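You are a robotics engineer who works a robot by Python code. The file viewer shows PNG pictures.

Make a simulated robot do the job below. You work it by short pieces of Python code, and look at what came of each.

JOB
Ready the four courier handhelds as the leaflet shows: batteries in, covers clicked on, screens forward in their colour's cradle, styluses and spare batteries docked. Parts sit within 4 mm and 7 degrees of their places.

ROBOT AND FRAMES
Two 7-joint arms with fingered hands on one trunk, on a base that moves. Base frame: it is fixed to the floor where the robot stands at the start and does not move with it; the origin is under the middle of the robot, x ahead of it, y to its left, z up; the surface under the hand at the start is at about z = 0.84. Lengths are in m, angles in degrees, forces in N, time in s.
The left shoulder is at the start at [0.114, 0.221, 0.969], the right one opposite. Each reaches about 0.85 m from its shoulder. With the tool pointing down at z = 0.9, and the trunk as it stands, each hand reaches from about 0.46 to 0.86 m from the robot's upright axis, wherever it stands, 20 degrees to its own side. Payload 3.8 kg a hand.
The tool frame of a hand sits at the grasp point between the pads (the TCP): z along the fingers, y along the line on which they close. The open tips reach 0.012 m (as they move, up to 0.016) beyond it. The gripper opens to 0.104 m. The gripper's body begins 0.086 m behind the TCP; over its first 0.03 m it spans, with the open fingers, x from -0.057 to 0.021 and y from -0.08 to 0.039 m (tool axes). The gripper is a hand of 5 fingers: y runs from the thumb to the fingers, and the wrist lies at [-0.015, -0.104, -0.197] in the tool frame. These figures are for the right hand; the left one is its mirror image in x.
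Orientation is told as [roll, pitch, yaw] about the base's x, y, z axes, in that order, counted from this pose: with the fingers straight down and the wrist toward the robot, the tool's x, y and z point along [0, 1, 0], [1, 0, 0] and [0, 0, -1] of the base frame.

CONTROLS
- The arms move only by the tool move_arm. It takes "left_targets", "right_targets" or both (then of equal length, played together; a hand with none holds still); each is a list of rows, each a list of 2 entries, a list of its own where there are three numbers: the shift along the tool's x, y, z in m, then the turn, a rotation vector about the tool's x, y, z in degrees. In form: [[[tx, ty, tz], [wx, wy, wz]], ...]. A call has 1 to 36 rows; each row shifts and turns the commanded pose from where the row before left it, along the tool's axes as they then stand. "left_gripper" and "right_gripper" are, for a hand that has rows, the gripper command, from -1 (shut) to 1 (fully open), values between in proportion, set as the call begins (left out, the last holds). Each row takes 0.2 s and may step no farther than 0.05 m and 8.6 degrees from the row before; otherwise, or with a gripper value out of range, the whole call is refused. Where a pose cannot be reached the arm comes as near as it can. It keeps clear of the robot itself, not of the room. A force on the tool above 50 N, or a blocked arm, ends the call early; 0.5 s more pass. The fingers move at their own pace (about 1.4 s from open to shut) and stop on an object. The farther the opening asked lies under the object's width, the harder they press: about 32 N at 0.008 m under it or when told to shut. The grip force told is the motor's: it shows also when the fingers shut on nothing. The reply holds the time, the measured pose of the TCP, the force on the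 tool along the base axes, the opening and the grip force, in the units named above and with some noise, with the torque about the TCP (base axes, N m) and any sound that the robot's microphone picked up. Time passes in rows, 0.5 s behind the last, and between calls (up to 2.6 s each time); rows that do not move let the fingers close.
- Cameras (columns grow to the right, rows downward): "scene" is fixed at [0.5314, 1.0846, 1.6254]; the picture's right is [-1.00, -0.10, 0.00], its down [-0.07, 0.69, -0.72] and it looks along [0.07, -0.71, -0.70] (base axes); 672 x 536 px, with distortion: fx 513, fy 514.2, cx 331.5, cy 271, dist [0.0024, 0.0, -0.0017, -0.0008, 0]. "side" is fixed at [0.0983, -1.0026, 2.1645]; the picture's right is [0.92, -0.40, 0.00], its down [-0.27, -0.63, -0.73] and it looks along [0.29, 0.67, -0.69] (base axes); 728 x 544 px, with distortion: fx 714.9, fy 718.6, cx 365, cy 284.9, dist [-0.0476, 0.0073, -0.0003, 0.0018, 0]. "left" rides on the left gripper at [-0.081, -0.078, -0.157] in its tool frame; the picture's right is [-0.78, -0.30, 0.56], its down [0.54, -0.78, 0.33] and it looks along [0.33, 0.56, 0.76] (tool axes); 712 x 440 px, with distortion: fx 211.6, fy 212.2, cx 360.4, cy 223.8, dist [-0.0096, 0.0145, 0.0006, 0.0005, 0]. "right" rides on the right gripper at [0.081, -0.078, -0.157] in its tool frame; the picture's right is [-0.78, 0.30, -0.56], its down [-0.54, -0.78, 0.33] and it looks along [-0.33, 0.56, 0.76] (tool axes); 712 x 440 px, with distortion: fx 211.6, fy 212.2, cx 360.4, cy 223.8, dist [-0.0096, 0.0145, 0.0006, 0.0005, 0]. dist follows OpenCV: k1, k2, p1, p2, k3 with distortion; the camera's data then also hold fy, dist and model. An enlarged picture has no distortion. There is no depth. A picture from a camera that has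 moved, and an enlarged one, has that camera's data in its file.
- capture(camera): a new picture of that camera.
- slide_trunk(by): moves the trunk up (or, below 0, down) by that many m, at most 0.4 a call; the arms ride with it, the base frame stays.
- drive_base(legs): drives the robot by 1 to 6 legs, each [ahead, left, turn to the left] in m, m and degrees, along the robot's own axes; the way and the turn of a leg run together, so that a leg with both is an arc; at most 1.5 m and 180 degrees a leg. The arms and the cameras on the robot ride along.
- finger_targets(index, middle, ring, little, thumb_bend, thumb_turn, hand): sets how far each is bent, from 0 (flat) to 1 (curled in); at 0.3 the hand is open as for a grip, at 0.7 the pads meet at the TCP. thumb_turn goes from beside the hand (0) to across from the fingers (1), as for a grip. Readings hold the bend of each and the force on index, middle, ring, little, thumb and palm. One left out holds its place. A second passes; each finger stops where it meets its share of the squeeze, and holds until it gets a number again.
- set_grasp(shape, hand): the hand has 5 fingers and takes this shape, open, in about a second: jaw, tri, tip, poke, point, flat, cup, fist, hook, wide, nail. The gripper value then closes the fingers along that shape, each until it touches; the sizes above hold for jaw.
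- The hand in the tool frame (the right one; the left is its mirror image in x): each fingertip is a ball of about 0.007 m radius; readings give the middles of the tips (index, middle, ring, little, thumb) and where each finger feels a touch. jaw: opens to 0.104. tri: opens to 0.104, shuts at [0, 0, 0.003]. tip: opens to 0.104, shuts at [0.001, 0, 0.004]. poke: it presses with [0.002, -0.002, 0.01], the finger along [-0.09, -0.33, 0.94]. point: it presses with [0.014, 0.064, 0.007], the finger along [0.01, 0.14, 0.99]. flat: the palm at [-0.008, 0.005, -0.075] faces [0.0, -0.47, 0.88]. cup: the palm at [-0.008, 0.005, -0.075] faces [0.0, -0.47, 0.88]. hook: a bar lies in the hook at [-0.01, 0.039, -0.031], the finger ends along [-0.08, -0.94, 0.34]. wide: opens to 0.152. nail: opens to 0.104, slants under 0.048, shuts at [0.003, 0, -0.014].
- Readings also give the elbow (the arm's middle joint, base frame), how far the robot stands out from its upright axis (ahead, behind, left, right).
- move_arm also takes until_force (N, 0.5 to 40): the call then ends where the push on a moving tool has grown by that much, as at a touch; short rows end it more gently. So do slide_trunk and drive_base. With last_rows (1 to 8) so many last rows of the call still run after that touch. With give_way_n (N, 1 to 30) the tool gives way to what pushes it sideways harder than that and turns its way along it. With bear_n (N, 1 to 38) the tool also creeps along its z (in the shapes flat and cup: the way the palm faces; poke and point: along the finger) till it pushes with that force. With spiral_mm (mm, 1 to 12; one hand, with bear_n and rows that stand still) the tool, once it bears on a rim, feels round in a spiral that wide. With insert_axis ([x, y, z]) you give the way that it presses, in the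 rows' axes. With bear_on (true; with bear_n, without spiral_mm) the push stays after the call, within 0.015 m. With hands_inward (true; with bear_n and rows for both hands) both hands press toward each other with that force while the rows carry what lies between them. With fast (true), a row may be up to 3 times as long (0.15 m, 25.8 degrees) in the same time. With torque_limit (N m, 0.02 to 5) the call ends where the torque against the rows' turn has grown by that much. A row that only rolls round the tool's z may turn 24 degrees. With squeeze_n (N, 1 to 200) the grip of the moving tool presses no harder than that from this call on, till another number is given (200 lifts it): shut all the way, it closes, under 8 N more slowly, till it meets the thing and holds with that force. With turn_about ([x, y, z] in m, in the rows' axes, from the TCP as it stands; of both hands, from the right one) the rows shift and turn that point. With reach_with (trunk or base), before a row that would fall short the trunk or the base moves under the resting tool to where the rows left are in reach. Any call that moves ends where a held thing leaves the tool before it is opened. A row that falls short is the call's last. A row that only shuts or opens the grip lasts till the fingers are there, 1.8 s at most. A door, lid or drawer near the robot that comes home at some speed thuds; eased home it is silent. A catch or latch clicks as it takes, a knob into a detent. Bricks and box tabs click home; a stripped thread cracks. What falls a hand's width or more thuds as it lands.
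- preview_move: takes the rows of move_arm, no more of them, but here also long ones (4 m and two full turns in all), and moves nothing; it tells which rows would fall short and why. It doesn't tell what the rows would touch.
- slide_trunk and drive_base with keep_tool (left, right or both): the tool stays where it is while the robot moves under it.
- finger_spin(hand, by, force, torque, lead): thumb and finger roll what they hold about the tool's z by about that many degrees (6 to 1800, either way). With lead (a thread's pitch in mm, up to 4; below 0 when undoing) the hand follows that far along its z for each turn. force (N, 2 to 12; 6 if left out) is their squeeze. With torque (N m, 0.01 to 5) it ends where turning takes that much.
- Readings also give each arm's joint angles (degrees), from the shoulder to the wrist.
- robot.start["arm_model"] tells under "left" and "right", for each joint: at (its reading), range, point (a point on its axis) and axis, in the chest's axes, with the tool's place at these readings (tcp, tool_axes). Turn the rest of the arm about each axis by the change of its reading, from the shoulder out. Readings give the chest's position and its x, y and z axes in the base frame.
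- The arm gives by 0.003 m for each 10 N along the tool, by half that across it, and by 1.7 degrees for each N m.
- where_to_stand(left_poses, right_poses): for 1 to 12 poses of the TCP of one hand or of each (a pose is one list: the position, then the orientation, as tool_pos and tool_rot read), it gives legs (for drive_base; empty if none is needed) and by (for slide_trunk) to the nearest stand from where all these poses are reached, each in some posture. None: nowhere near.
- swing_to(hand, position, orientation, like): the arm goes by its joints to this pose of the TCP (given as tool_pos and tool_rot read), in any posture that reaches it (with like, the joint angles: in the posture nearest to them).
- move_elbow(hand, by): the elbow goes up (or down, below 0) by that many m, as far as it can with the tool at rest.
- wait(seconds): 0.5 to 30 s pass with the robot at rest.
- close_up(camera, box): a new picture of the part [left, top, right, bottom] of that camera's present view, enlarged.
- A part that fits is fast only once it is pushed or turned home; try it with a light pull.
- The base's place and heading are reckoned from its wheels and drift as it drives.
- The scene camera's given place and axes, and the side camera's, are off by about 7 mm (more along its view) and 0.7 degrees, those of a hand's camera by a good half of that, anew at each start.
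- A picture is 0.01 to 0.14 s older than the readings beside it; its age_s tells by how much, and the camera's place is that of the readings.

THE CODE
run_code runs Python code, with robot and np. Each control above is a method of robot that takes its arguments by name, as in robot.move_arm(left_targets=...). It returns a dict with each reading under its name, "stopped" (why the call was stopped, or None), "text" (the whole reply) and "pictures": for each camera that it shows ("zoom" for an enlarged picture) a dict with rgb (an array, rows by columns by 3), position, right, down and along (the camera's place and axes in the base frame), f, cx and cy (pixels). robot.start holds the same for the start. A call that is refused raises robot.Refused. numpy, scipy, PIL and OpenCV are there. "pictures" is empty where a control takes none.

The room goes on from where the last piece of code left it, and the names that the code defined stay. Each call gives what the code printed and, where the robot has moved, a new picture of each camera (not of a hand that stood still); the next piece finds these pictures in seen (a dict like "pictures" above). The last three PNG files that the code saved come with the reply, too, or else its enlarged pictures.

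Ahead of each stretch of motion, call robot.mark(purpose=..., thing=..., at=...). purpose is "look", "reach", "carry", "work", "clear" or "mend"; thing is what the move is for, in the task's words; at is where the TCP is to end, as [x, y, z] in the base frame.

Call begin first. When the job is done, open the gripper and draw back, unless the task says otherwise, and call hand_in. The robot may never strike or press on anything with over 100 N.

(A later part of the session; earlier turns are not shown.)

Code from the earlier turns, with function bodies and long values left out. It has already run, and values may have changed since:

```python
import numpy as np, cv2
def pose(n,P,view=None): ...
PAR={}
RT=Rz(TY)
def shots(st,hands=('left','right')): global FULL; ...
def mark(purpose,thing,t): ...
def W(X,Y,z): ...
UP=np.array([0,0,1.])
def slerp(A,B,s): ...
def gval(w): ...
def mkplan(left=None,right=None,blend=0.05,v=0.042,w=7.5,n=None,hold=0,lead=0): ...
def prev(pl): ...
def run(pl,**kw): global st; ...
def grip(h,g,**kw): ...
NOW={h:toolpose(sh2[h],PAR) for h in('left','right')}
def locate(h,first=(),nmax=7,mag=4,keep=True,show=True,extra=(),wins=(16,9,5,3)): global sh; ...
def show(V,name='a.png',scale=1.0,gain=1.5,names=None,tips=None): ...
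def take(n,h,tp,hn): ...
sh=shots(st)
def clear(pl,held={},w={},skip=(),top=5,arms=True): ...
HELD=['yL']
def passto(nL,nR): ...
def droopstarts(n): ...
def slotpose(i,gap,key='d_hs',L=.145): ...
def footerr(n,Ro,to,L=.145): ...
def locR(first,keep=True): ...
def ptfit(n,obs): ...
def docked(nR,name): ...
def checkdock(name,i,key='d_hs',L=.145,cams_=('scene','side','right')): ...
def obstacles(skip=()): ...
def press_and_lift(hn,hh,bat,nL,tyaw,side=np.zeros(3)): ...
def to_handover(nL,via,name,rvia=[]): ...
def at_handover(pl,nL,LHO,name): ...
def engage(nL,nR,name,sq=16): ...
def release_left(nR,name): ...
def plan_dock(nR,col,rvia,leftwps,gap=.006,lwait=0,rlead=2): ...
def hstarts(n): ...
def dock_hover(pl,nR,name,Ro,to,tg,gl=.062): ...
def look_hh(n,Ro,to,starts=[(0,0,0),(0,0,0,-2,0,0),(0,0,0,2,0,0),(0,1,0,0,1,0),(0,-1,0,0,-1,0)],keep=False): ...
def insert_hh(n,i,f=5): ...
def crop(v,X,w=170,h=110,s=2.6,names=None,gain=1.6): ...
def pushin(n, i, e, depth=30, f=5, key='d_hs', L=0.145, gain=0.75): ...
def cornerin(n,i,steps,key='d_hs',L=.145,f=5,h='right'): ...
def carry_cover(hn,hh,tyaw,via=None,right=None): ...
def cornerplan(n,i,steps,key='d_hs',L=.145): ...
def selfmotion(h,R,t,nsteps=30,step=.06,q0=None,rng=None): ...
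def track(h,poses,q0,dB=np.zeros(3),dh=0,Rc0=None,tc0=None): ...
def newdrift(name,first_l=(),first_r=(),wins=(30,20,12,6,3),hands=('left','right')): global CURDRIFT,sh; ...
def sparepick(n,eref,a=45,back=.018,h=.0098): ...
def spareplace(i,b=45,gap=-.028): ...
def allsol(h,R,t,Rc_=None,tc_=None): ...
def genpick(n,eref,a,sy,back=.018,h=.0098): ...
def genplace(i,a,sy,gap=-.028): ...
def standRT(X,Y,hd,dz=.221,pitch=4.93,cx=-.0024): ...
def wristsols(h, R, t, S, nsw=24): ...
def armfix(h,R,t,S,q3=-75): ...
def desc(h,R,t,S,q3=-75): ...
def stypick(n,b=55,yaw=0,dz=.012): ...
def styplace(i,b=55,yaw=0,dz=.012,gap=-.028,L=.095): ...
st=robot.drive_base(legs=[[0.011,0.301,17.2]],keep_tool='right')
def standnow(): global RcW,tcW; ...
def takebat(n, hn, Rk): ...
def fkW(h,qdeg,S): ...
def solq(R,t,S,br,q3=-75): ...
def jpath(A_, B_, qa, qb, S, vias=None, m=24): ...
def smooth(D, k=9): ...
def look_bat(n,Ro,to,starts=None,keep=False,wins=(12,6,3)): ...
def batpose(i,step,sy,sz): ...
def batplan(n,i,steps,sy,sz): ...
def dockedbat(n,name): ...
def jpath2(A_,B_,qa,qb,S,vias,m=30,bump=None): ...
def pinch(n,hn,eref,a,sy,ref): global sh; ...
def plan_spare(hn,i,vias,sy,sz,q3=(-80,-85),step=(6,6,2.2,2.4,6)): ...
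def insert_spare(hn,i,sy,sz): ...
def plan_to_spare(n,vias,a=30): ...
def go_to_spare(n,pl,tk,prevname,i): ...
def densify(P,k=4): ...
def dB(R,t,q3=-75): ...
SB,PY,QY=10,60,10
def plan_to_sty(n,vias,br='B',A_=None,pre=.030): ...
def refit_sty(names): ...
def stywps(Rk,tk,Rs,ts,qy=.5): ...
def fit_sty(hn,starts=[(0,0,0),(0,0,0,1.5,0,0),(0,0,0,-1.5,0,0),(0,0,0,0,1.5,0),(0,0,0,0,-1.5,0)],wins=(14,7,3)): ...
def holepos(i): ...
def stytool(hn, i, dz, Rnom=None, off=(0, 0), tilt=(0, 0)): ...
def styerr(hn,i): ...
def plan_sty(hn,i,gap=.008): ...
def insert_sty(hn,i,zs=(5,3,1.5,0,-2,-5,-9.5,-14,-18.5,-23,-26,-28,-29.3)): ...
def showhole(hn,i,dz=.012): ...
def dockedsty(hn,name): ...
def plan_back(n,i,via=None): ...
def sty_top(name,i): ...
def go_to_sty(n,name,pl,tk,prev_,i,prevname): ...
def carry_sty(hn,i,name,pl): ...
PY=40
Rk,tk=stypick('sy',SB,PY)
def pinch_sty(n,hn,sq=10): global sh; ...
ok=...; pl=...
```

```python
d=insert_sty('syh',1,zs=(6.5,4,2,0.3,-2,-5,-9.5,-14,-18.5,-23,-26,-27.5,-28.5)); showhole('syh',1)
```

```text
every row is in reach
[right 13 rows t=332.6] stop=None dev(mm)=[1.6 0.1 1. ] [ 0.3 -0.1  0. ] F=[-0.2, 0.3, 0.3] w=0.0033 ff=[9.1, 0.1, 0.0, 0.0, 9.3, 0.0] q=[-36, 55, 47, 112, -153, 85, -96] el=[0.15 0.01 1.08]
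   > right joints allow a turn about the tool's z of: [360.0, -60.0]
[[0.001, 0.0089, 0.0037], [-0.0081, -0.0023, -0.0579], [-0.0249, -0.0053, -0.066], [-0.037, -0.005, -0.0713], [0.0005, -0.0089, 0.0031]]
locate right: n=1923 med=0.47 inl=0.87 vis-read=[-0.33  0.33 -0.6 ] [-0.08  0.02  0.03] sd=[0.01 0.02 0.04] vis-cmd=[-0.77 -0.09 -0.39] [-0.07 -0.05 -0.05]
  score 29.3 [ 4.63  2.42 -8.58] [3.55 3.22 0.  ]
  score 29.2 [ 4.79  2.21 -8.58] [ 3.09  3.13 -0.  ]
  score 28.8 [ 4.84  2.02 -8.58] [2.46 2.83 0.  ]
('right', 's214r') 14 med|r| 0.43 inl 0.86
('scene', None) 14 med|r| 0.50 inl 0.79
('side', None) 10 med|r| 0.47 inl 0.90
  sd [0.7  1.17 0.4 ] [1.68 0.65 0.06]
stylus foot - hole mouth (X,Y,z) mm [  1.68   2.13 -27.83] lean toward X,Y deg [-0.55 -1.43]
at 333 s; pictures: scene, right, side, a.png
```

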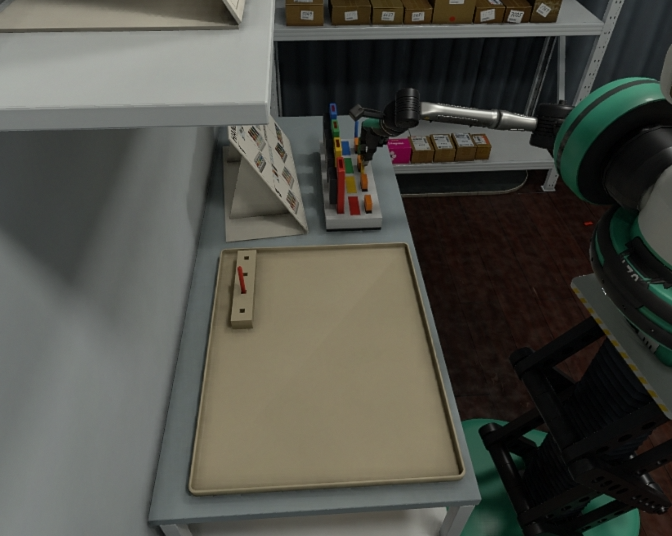

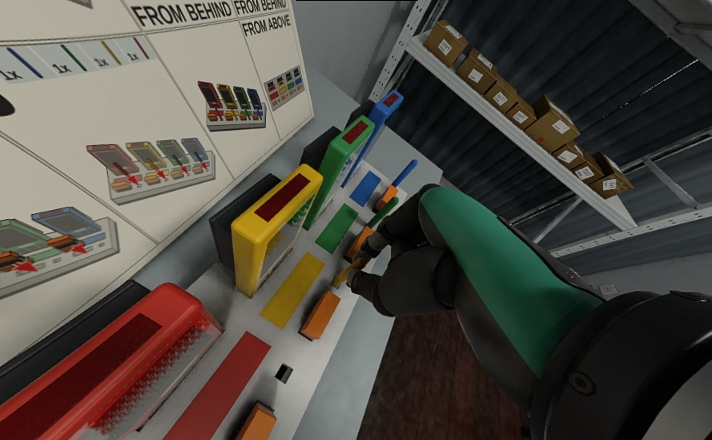

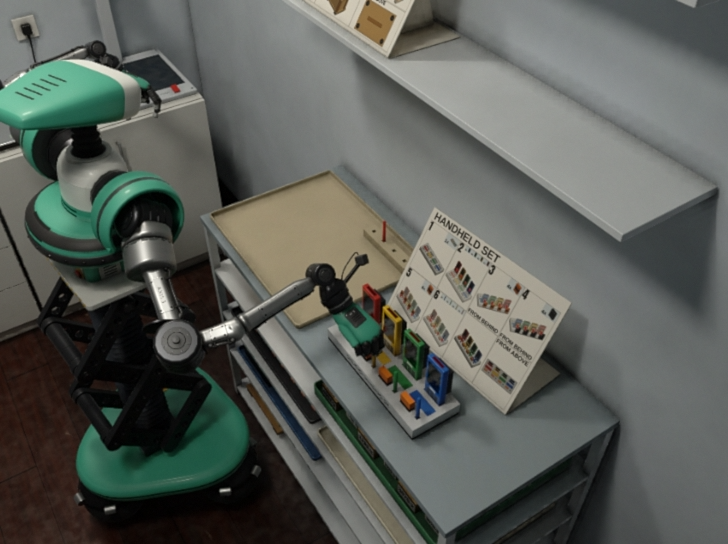

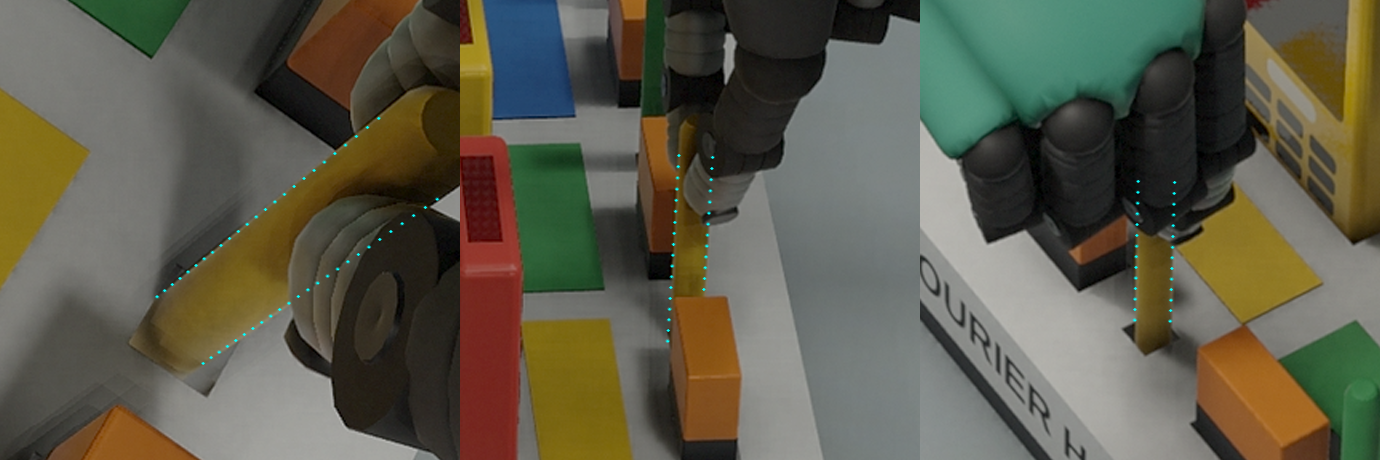

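```python
dockedsty('syh','ty'); PY=55
R0_=NOW['right'][0]; Rk=stypick('sr',SB,PY)[0]
pl,tk,ok=plan_back('sr',0,via=[(slerp(R0_,Rk,.45),W(.56,.06,1.035))])
if ok: go_to_sty('sr','red stylus',pl,tk,'ty',1,'yellow stylus')
```

```text
clearance: r/ty hand0 8mm@0; r/sr hand6 17mm@48; r/s1 hand6 27mm@0; r/Rd hand0 30mm@17; r/s2 hand0 31mm@0; r/Yd hand1 38mm@10; r/tg hand2 40mm@0
0 [ -38   57   50  112 -151   86  -95] err 0.0000 mg 13 el [0.15 0.   1.09] wr [ 0.47 -0.01  1.13]
3 [ -40   61   56  123 -143   94  -96] err 0.0000 mg 21 el [ 0.16 -0.01  1.11] wr [0.47 0.05 1.19]
6 [ -36   73   50  130 -135   96  -90] err 0.0000 mg 14 el [ 0.2  -0.02  1.14] wr [0.48 0.14 1.22]
9 [ -31  104   33  117 -121   76  -78] err 0.0000 mg 27 el [ 0.3  -0.    1.26] wr [0.56 0.19 1.21]
12 [ -44  131   34   96 -107   56  -79] err 0.0000 mg 16 el [0.39 0.08 1.32] wr [0.65 0.25 1.2 ]
15 [ -58  143   38   79 -102   47  -84] err 0.0000 mg 4 el [0.44 0.14 1.29] wr [0.71 0.28 1.16]
17 [ -59  144   37   78 -102   46  -83] err 0.0000 mg 3 el [0.44 0.14 1.29] wr [0.71 0.28 1.15]
18 every row is in reach
[right 1 rows t=334.3] stop=None dev(mm)=[ 0.2 -0.6 -0.3] [0.1 0.1 0. ] F=[0.6, -0.6, -0.1] w=0.0275 ff=[0.1, 0.1, 0.0, 0.1, 0.0, 0.0] q=[-36, 55, 47, 112, -153, 85, -96] el=[0.15 0.01 1.08]
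   > right joints allow a turn about the tool's z of: [360.0, -60.0]
[right 18 rows t=338.2] stop=None dev(mm)=[-1.5  1.1 -0.5] [-0.  -0.1  0.1] F=[-0.1, 0.2, -0.3] w=0.0278 ff=[0.0, 0.0, 0.0, 0.0, 0.0, 0.1] q=[-61, 140, 43, 80, -106, 50, -84] el=[0.45 0.14 1.27]
   > right joints allow a turn about the tool's z of: [20.0, -40.0]
locate right: n=96 med=0.08 inl=0.95 vis-read=[ 0.09  0.42 -0.05] [-0.07 -0.13  0.07] sd=[0.28 0.18 0.6 ] vis-cmd=[-1.85  1.24 -1.03] [-0.22 -0.1   0.1 ]
('right', 's216r') 14 med|r| 0.32 inl 1.00
('scene', None) 22 med|r| 0.15 inl 1.00
('side', None) 18 med|r| 0.25 inl 1.00
refit sr change (mm, mrad) [ 0.19 -0.13  0.   -1.92  2.08 -0.  ] sd [0.19 0.36 0.2  8.27 4.73 1.  ]
('scene', None) 18 med|r| 0.24 inl 1.00
('side', None) 18 med|r| 0.47 inl 1.00
ty top - hole axis (X,Y) mm [ 0.48 -0.27] lean deg [-0.36 -0.28]
at 338 s; pictures: scene, right, side, a.png
```

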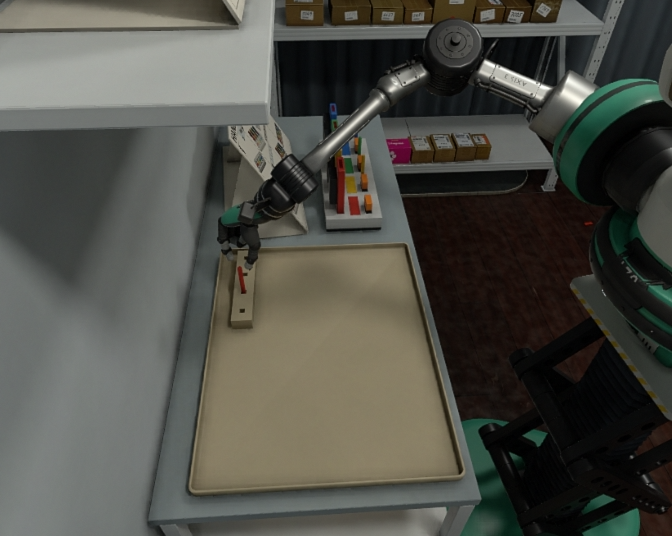

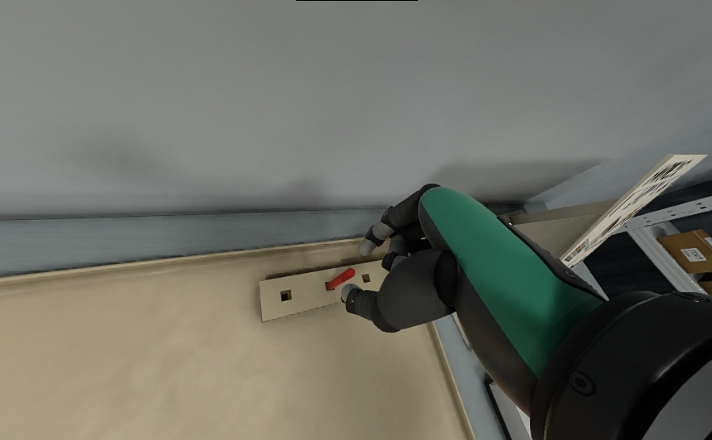

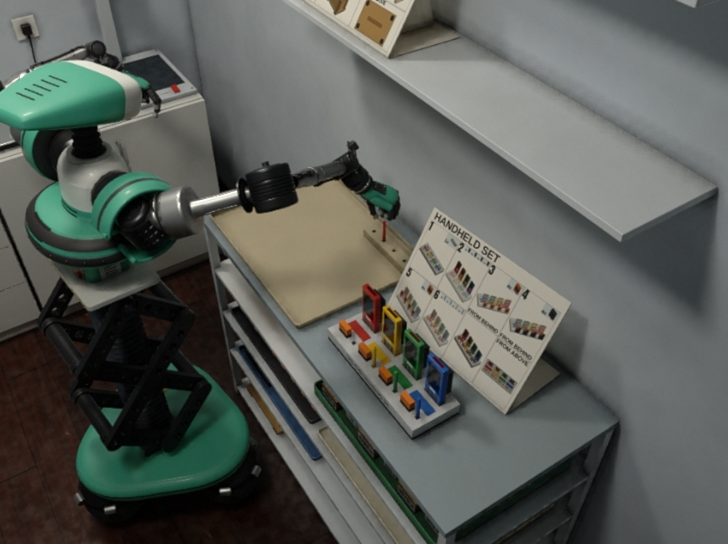

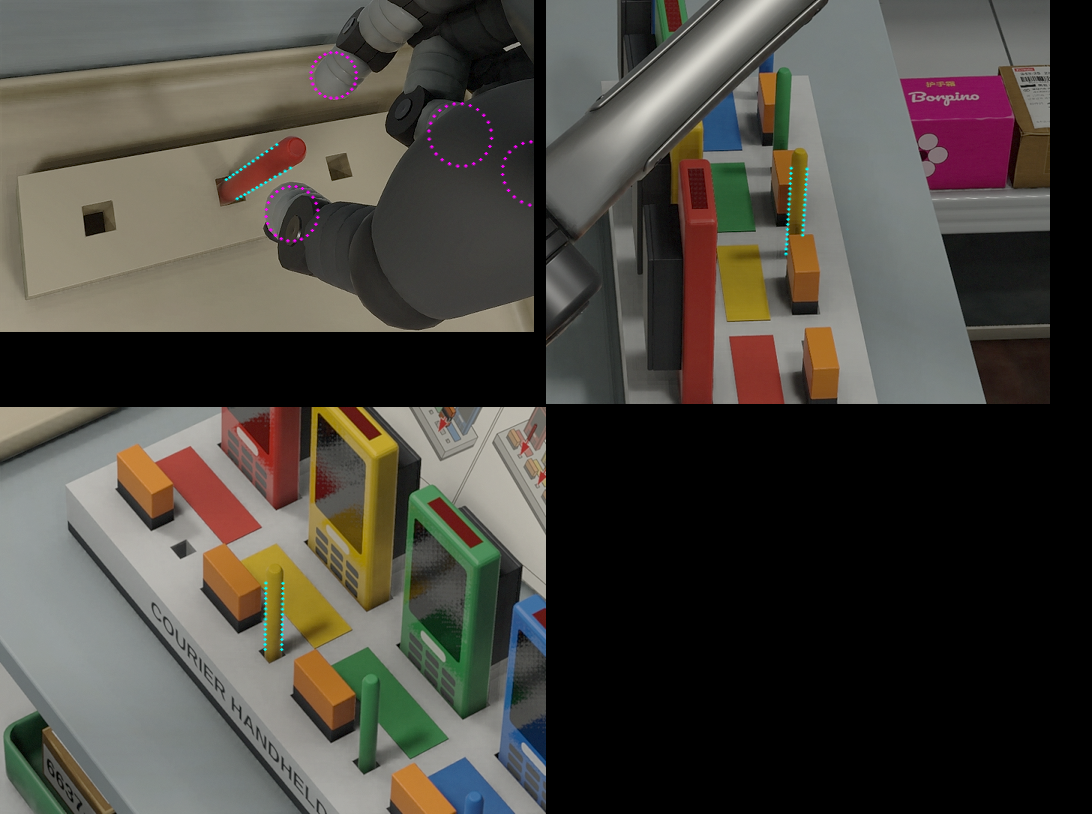

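```python
ok=pinch_sty('sr','srh')
if ok:
    VV=fit_sty('srh'); show(VV,scale=.7,gain=1.5,names=['srh'],tips='right'); pl,ok=plan_sty('srh',0)
```

```text
[right 6 rows t=339.6] stop=None dev(mm)=[1.1 0.2 0. ] [-0.  -0.1  0.1] F=[-0.8, 0.4, 0.5] w=0.0278 ff=[0.1, 0.1, 0.0, 0.0, 0.0, 0.0] q=[-64, 142, 42, 78, -108, 47, -81] el=[0.45 0.15 1.27]
   > right joints allow a turn about the tool's z of: [10.0, -40.0]
locate right: n=91 med=0.16 inl=1.00 vis-read=[-1.02 -0.54 -0.13] [0.09 0.15 0.04] sd=[0.15 0.15 0.49] vis-cmd=[ 0.19 -0.75 -0.38] [ 0.1  -0.13  0.16]
tips: across [0.2 1.4] along [ 22.9 -21. ] height [-12.2 -11.8]
[right 1 rows t=341.3] stop=None dev(mm)=[0.9 0.9 0.1] [-0.1  0.  -0.1] F=[-1.0, -0.3, -0.7] w=0.005 ff=[8.7, 0.1, 0.1, 0.1, 8.6, 0.0] q=[-64, 142, 42, 78, -108, 47, -81] el=[0.45 0.14 1.26]
   > right joints allow a turn about the tool's z of: [10.0, -40.0]
[[0.0023, 0.0092, 0.0041], [-0.0077, -0.0045, -0.0524], [-0.0241, -0.0073, -0.0602], [-0.0359, -0.0068, -0.0658], [0.0014, -0.0085, 0.0034]]
  score 37.0 [ 3.99  1.45 -8.38] [ 0.41  1.83 -0.  ]
  score 37.0 [ 3.97  1.47 -8.38] [0.42 1.87 0.  ]
  score 36.9 [ 4.05  1.38 -8.38] [0.28 1.79 0.  ]
('right', 's220r') 11 med|r| 0.32 inl 1.00
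('scene', None) 16 med|r| 0.13 inl 1.00
('side', None) 13 med|r| 0.21 inl 1.00
  sd [0.53 0.62 0.4 ] [0.88 0.51 0.06]
clearance: r/dock held 9mm@42; r/s0 held 15mm@37; r/hold held 22mm@0; r/s1 held 25mm@42; r/table held 45mm@42; r/Rd hand1 48mm@26; r/Yd hand2 49mm@42
0 [ -63  143   40   78 -106   46  -81] err 0.0000 mg 3 el [0.45 0.14 1.27] wr [0.71 0.28 1.12]
4 [ -50  137   35   90 -105   51  -79] err 0.0000 mg 10 el [0.42 0.11 1.31] wr [0.68 0.26 1.18]
8 [ -18  113   13  120 -118   67  -71] err 0.0000 mg 24 el [0.3  0.01 1.3 ] wr [0.55 0.2  1.2 ]
12 [  34  125  -41  136 -117   63  -65] err 0.0000 mg 8 el [0.18 0.01 1.34] wr [0.45 0.13 1.21]
16 [  31  121  -48  126 -121   66  -54] err 0.0000 mg 18 el [ 0.19 -0.    1.33] wr [0.47 0.08 1.17]
19 [  29  120  -48  125 -122   65  -53] err 0.0000 mg 19 el [ 0.2  -0.    1.33] wr [0.47 0.07 1.16]
20 every row is in reach
at 341 s; pictures: scene, right, side, a.png
```

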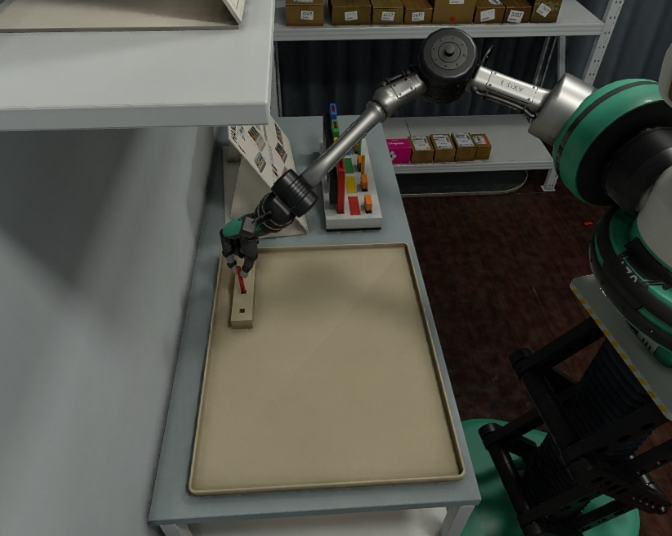

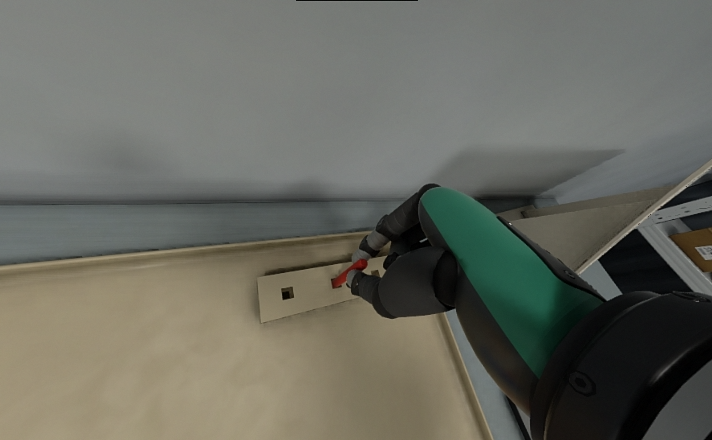

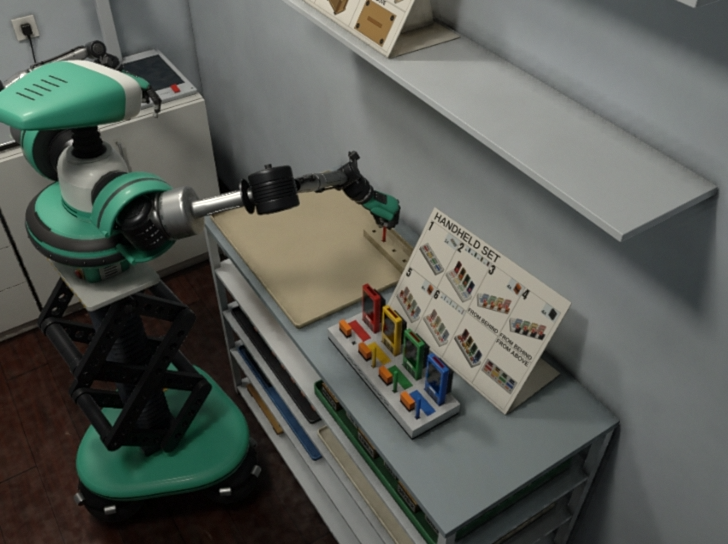

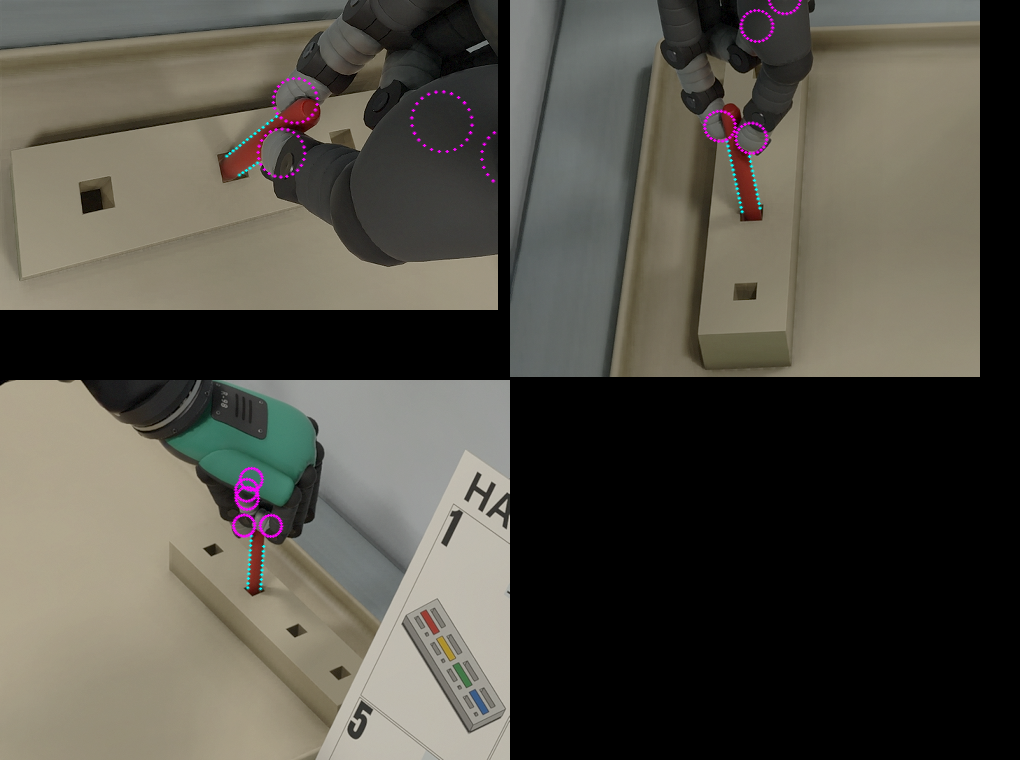

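```python
d=carry_sty('srh',0,'red stylus',pl)
```

```text
[right 20 rows t=345.5] stop=None dev(mm)=[0.3 0.2 0.9] [-0.1  0.2 -0.2] F=[-0.2, -0.1, -0.3] w=0.005 ff=[8.8, 0.0, 0.0, 0.0, 8.9, 0.0] q=[-41, 61, 50, 125, -147, 97, -83] el=[0.17 0.   1.1 ]
   > right joints allow a turn about the tool's z of: [280.0, -70.0]
[[0.0023, 0.0092, 0.0041], [-0.0079, -0.0022, -0.0576], [-0.025, -0.0032, -0.066], [-0.0371, -0.0064, -0.071], [0.0014, -0.0093, 0.0026]]
locate right: n=1138 med=0.42 inl=0.91 vis-read=[-0.68  0.98 -0.88] [-0.08 -0.02  0.04] sd=[0.03 0.05 0.09] vis-cmd=[-0.34  0.62 -0.72] [-0.13  0.18 -0.24]
  score 49.5 [ 3.87  1.74 -8.38] [2.63 3.1  0.  ]
  score 49.1 [ 3.9   1.7  -8.38] [ 2.57  3.07 -0.  ]
  score 49.1 [ 3.95  1.6  -8.38] [ 2.46  2.99 -0.  ]
('right', 's222r') 18 med|r| 0.38 inl 1.00
('scene', None) 23 med|r| 0.28 inl 0.96
('side', None) 17 med|r| 0.51 inl 0.94
  sd [0.62 1.06 0.4 ] [0.99 0.71 0.06]
stylus foot - hole mouth (X,Y,z) mm [1.15 3.92 7.34] lean toward X,Y deg [-0.89 -2.22]
at 346 s; pictures: scene, right, side, a.png
```

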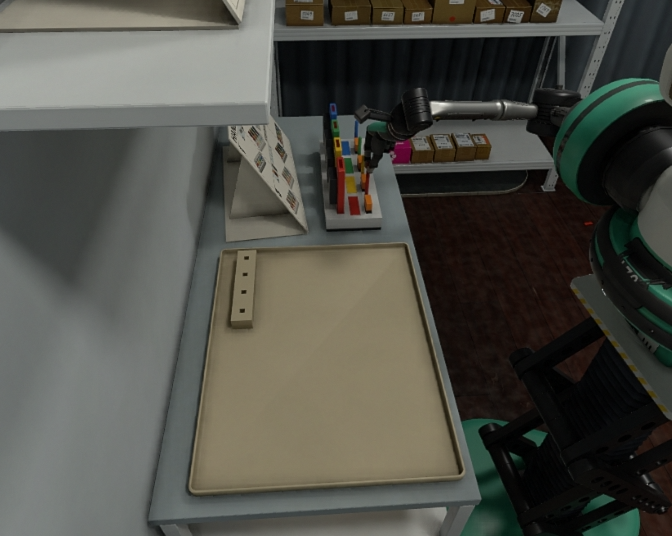

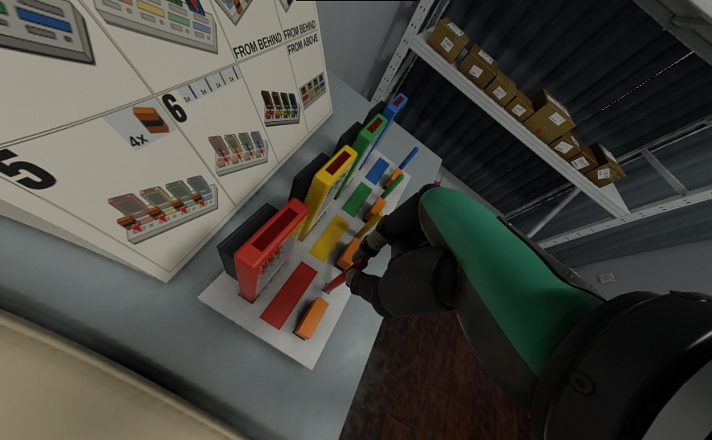

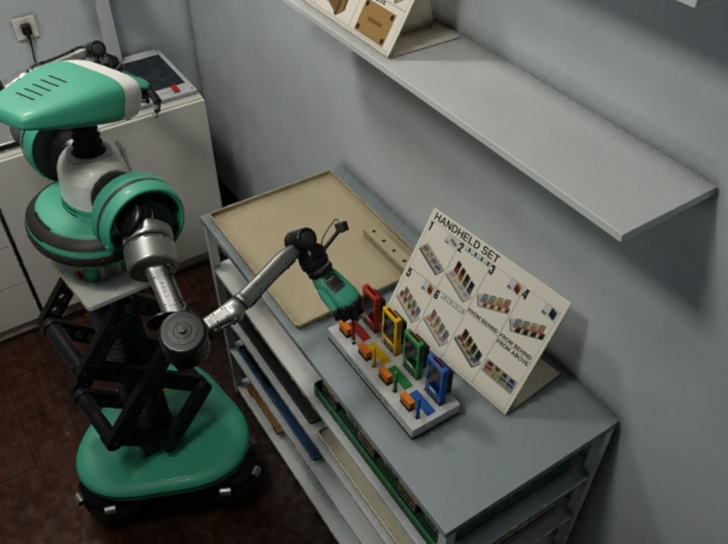

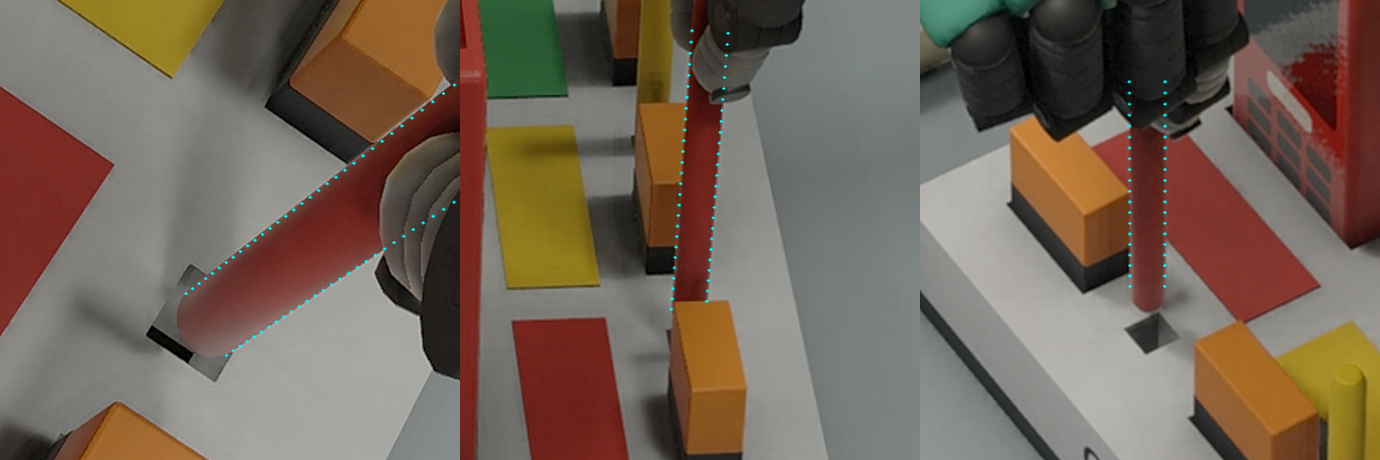

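```python
d=insert_sty('srh',0,zs=(5.5,4,2,0.3,-2,-5,-9.5,-14,-18.5,-23,-26,-27.5,-28.5)); showhole('srh',0)
```

```text
every row is in reach
[right 13 rows t=348.3] stop=None dev(mm)=[1.3 1.1 1.8] [ 0.1 -0.2  0.2] F=[0.5, 0.2, 0.0] w=0.0051 ff=[8.8, 0.0, 0.0, 0.0, 8.9, 0.1] q=[-44, 63, 44, 124, -151, 93, -78] el=[ 0.17 -0.    1.11]
   > right joints allow a turn about the tool's z of: [310.0, -70.0]
[[0.0006, 0.0092, 0.0036], [-0.0079, -0.0022, -0.0576], [-0.025, -0.0032, -0.066], [-0.0371, -0.0064, -0.071], [0.0014, -0.0089, 0.0031]]
locate right: n=1873 med=0.45 inl=0.89 vis-read=[-0.43  0.27 -0.55] [-0.07  0.05  0.1 ] sd=[0.02 0.03 0.05] vis-cmd=[-0.38 -0.67 -1.  ] [-0.07 -0.01 -0.17]
  score 27.8 [ 4.04  1.67 -8.37] [2.67 4.12 0.  ]
  score 27.2 [ 4.11  1.13 -8.38] [1.68 3.11 0.  ]
  score 27.1 [ 4.1   1.23 -8.37] [ 1.35  2.89 -0.  ]
('right', 's224r') 13 med|r| 0.29 inl 0.92
('scene', None) 14 med|r| 0.63 inl 0.93
('side', None) 12 med|r| 0.94 inl 0.67
  sd [0.7  1.24 0.4 ] [1.5  1.08 0.06]
stylus foot - hole mouth (X,Y,z) mm [  0.65   1.67 -27.62] lean toward X,Y deg [ 0.29 -0.84]
at 348 s; pictures: scene, right, side, a.png
```

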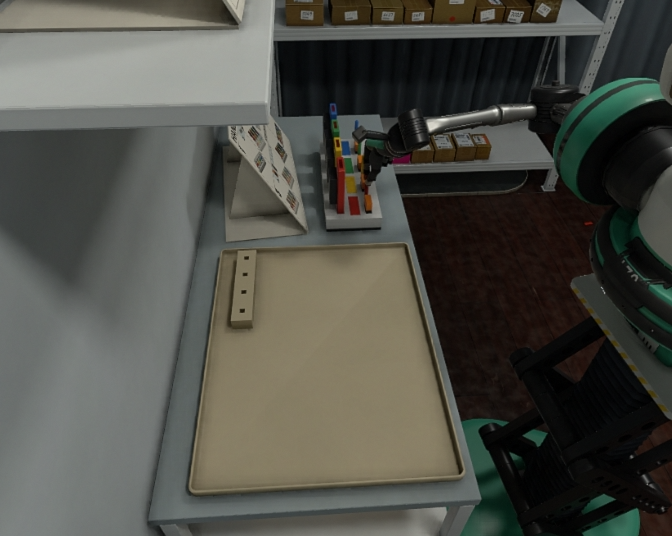

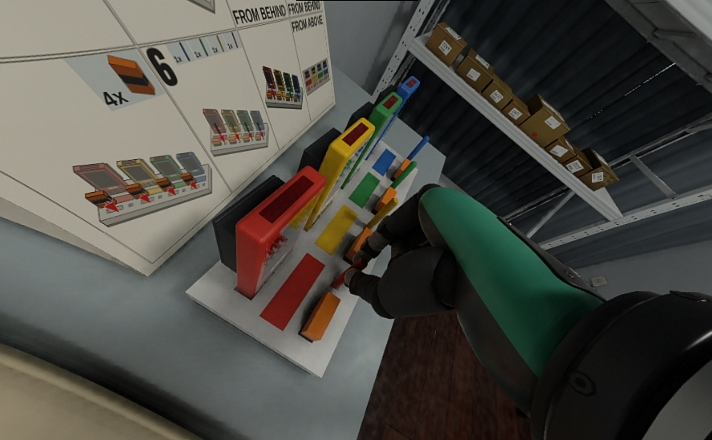

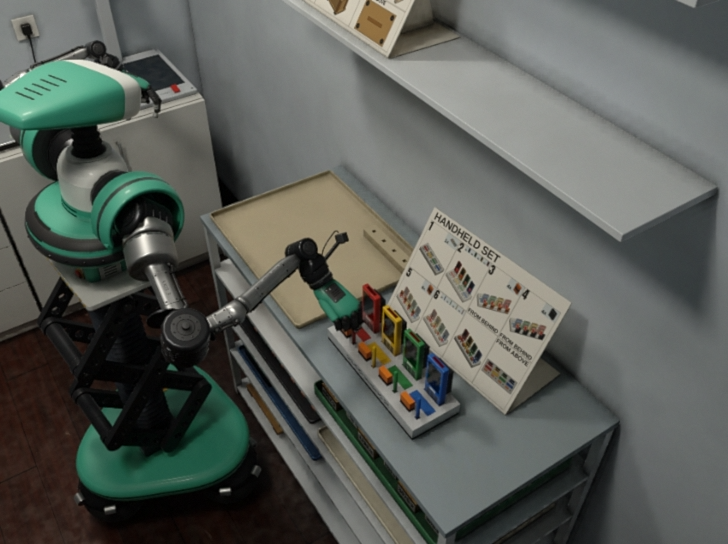

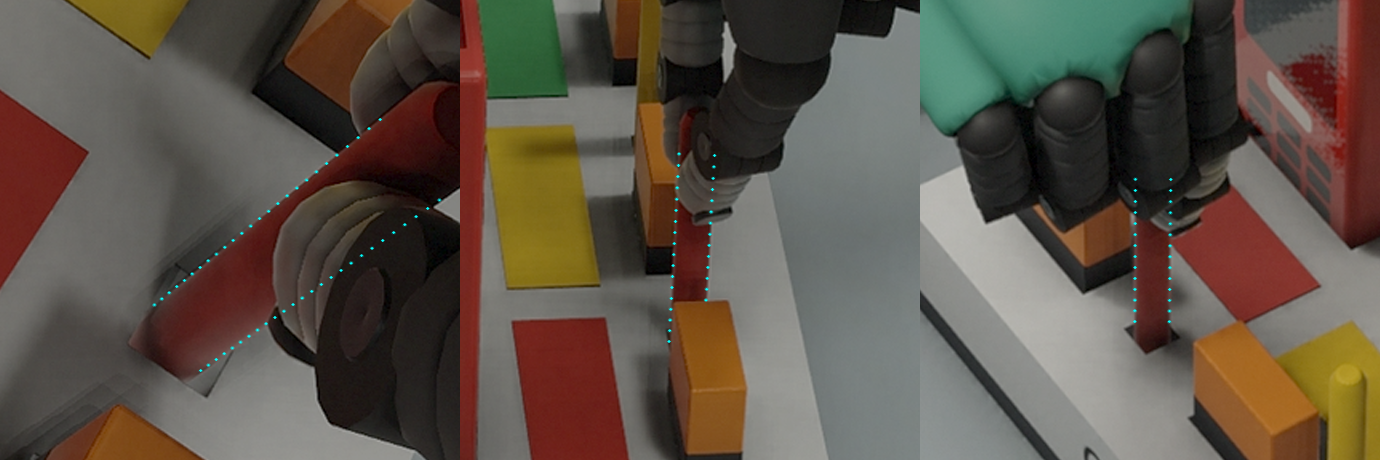

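```python
dockedsty('srh','tr')
R0,t0=NOW['right']
print(np.round(R0,2), np.round(t0,4), 'table', np.round(RT.T@t0,4) if 'RT' in globals() else None)
t1=t0+UP*0.055
tE=W(.49,-.07,1.07)
print(np.round(t1,3),np.round(tE,3))
pl=mkplan(right=[(R0,t1),(R0,tE)])
print(type(pl))
prev(pl)
try:
    print(clear(pl))
except Exception as e:
    print('clear err',e)
import inspect
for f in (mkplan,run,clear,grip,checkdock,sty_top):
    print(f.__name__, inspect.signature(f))
```

```text
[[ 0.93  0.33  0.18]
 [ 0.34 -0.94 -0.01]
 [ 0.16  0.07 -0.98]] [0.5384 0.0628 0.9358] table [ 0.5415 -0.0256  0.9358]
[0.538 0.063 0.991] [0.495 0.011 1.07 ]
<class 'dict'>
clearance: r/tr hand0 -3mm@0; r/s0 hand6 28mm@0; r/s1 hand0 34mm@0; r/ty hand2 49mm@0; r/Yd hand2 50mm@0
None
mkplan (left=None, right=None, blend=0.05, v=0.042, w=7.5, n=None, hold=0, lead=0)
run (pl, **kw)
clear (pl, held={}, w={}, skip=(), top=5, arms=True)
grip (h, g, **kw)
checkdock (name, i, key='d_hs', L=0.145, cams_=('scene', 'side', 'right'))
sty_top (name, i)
at 348 s; pictures: scene, side
```

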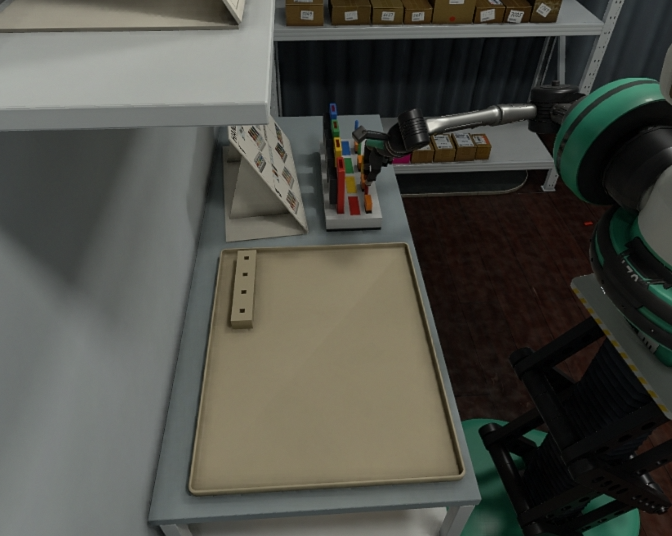

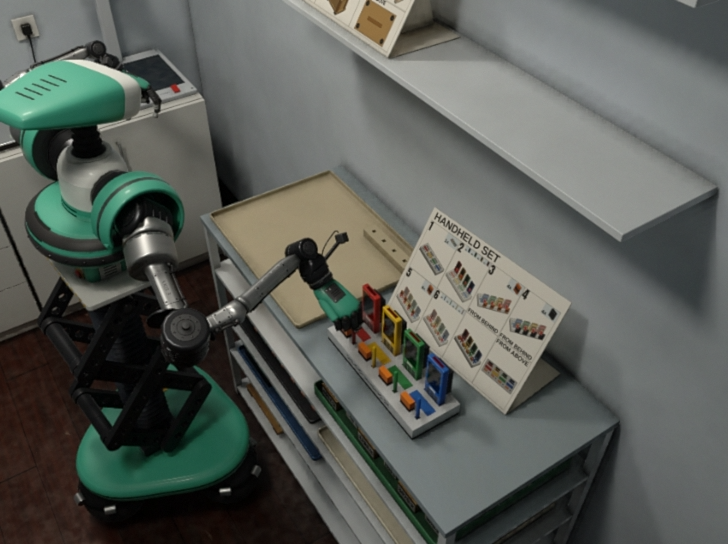

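```python
print(prev(pl))
clear(pl,w={'right':0.028},top=6)
pA=mkplan(right=[(R0,t0+UP*0.05),(R0,W(.525,-.04,1.04))])
print({k:(len(v) if hasattr(v,'__len__') else v) for k,v in pl.items()})
```

```text
every row is in reach
right fingertips at the last pose, as now bent (base frame): [[0.505, 0.015, 1.067], [0.482, 0.023, 1.126], [0.464, 0.019, 1.131], [0.451, 0.017, 1.134], [0.499, 0.033, 1.067]]
clearance: r/tr hand0 9mm@0; r/s0 hand6 25mm@0; r/s1 hand0 30mm@0; r/ty hand2 39mm@0; r/Yd hand2 48mm@0; r/Rd hand0 52mm@0
{'right': 7}
at 348 s; pictures: scene, side
```

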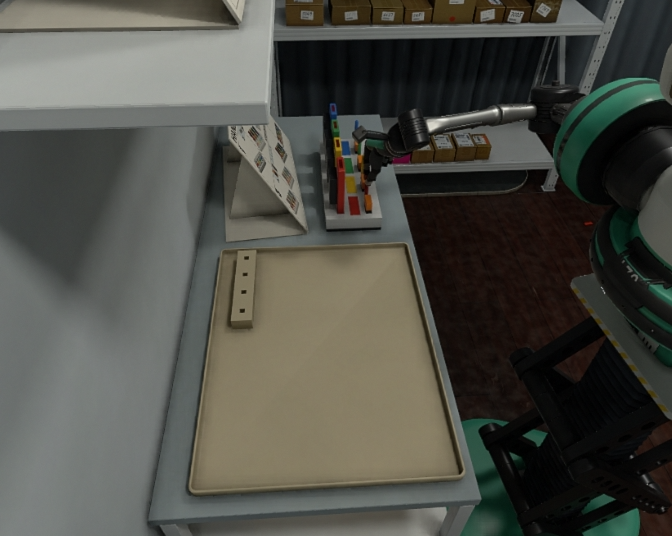

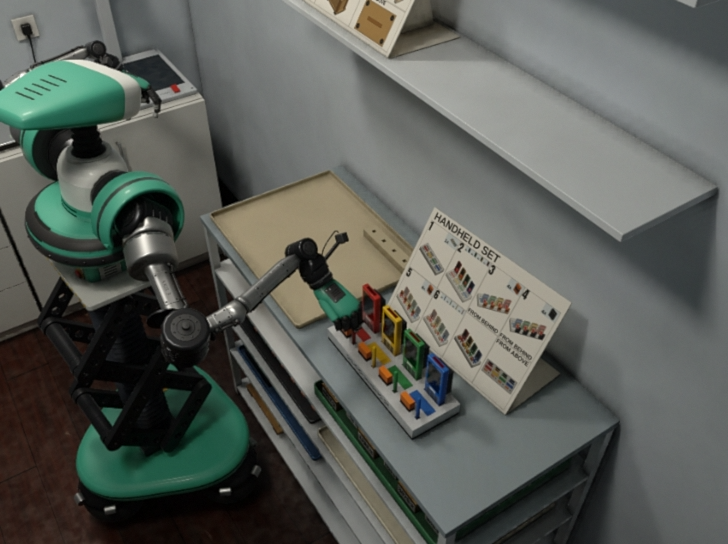

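```python
tE=W(.45,-.13,1.08)
tM=t0+UP*0.06
pl=mkplan(right=[(R0,tM),(R0,tE)])
txt=prev(pl); print(txt)
clear(pl,w={'right':0.028},top=4)
if 'every row is in reach' in txt:
    mark('clear','red stylus',tE)
    grip('right',gval(.028))
    rows=pl['right']; n=len(rows); print(n)
    # first rows lift off the stylus; the rest go back while the hand opens
    run({'right':rows[:3]})
    run({'right':rows[3:]},right_gripper=1.0)
```

```text
every row is in reach
right fingertips at the last pose, as now bent (base frame): [[0.476, -0.051, 1.077], [0.453, -0.043, 1.136], [0.435, -0.047, 1.141], [0.423, -0.049, 1.144], [0.471, -0.034, 1.077]]
clearance: r/tr hand0 9mm@0; r/s0 hand6 27mm@0; r/s1 hand0 31mm@0; r/ty hand2 40mm@0
[right 1 rows t=350.2] stop=None dev(mm)=[0.4 0.7 0.7] [0.2 0.  0.1] F=[-0.3, -0.6, 1.1] w=0.0269 ff=[0.0, 0.0, 0.1, 0.1, 0.1, 0.0] q=[-44, 63, 44, 124, -151, 93, -78] el=[ 0.17 -0.    1.11]
   > right joints allow a turn about the tool's z of: [310.0, -70.0]
8
[right 3 rows t=351.3] stop=None dev(mm)=[ 0.  -1.5  1.5] [ 0.2 -0.   0.1] F=[0.2, -0.4, 0.5] w=0.0269 ff=[0.0, 0.0, 0.1, 0.1, 0.1, 0.0] q=[-42, 59, 58, 126, -146, 100, -90] el=[0.16 0.   1.1 ]
   > right joints allow a turn about the tool's z of: [40.0, -70.0]
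[right 5 rows t=352.8] stop=None dev(mm)=[-0.5 -0.1 -0.5] [0.2 0.  0.1] F=[0.8, 0.3, -1.1] w=0.0973 ff=[0.0, 0.0, 0.0, 0.0, 0.0, 0.0] q=[-42, 50, 80, 122, -141, 102, -114] el=[0.12 0.02 1.08]
   > right joints allow a turn about the tool's z of: [30.0, -50.0]
at 353 s; pictures: scene, right, side
```

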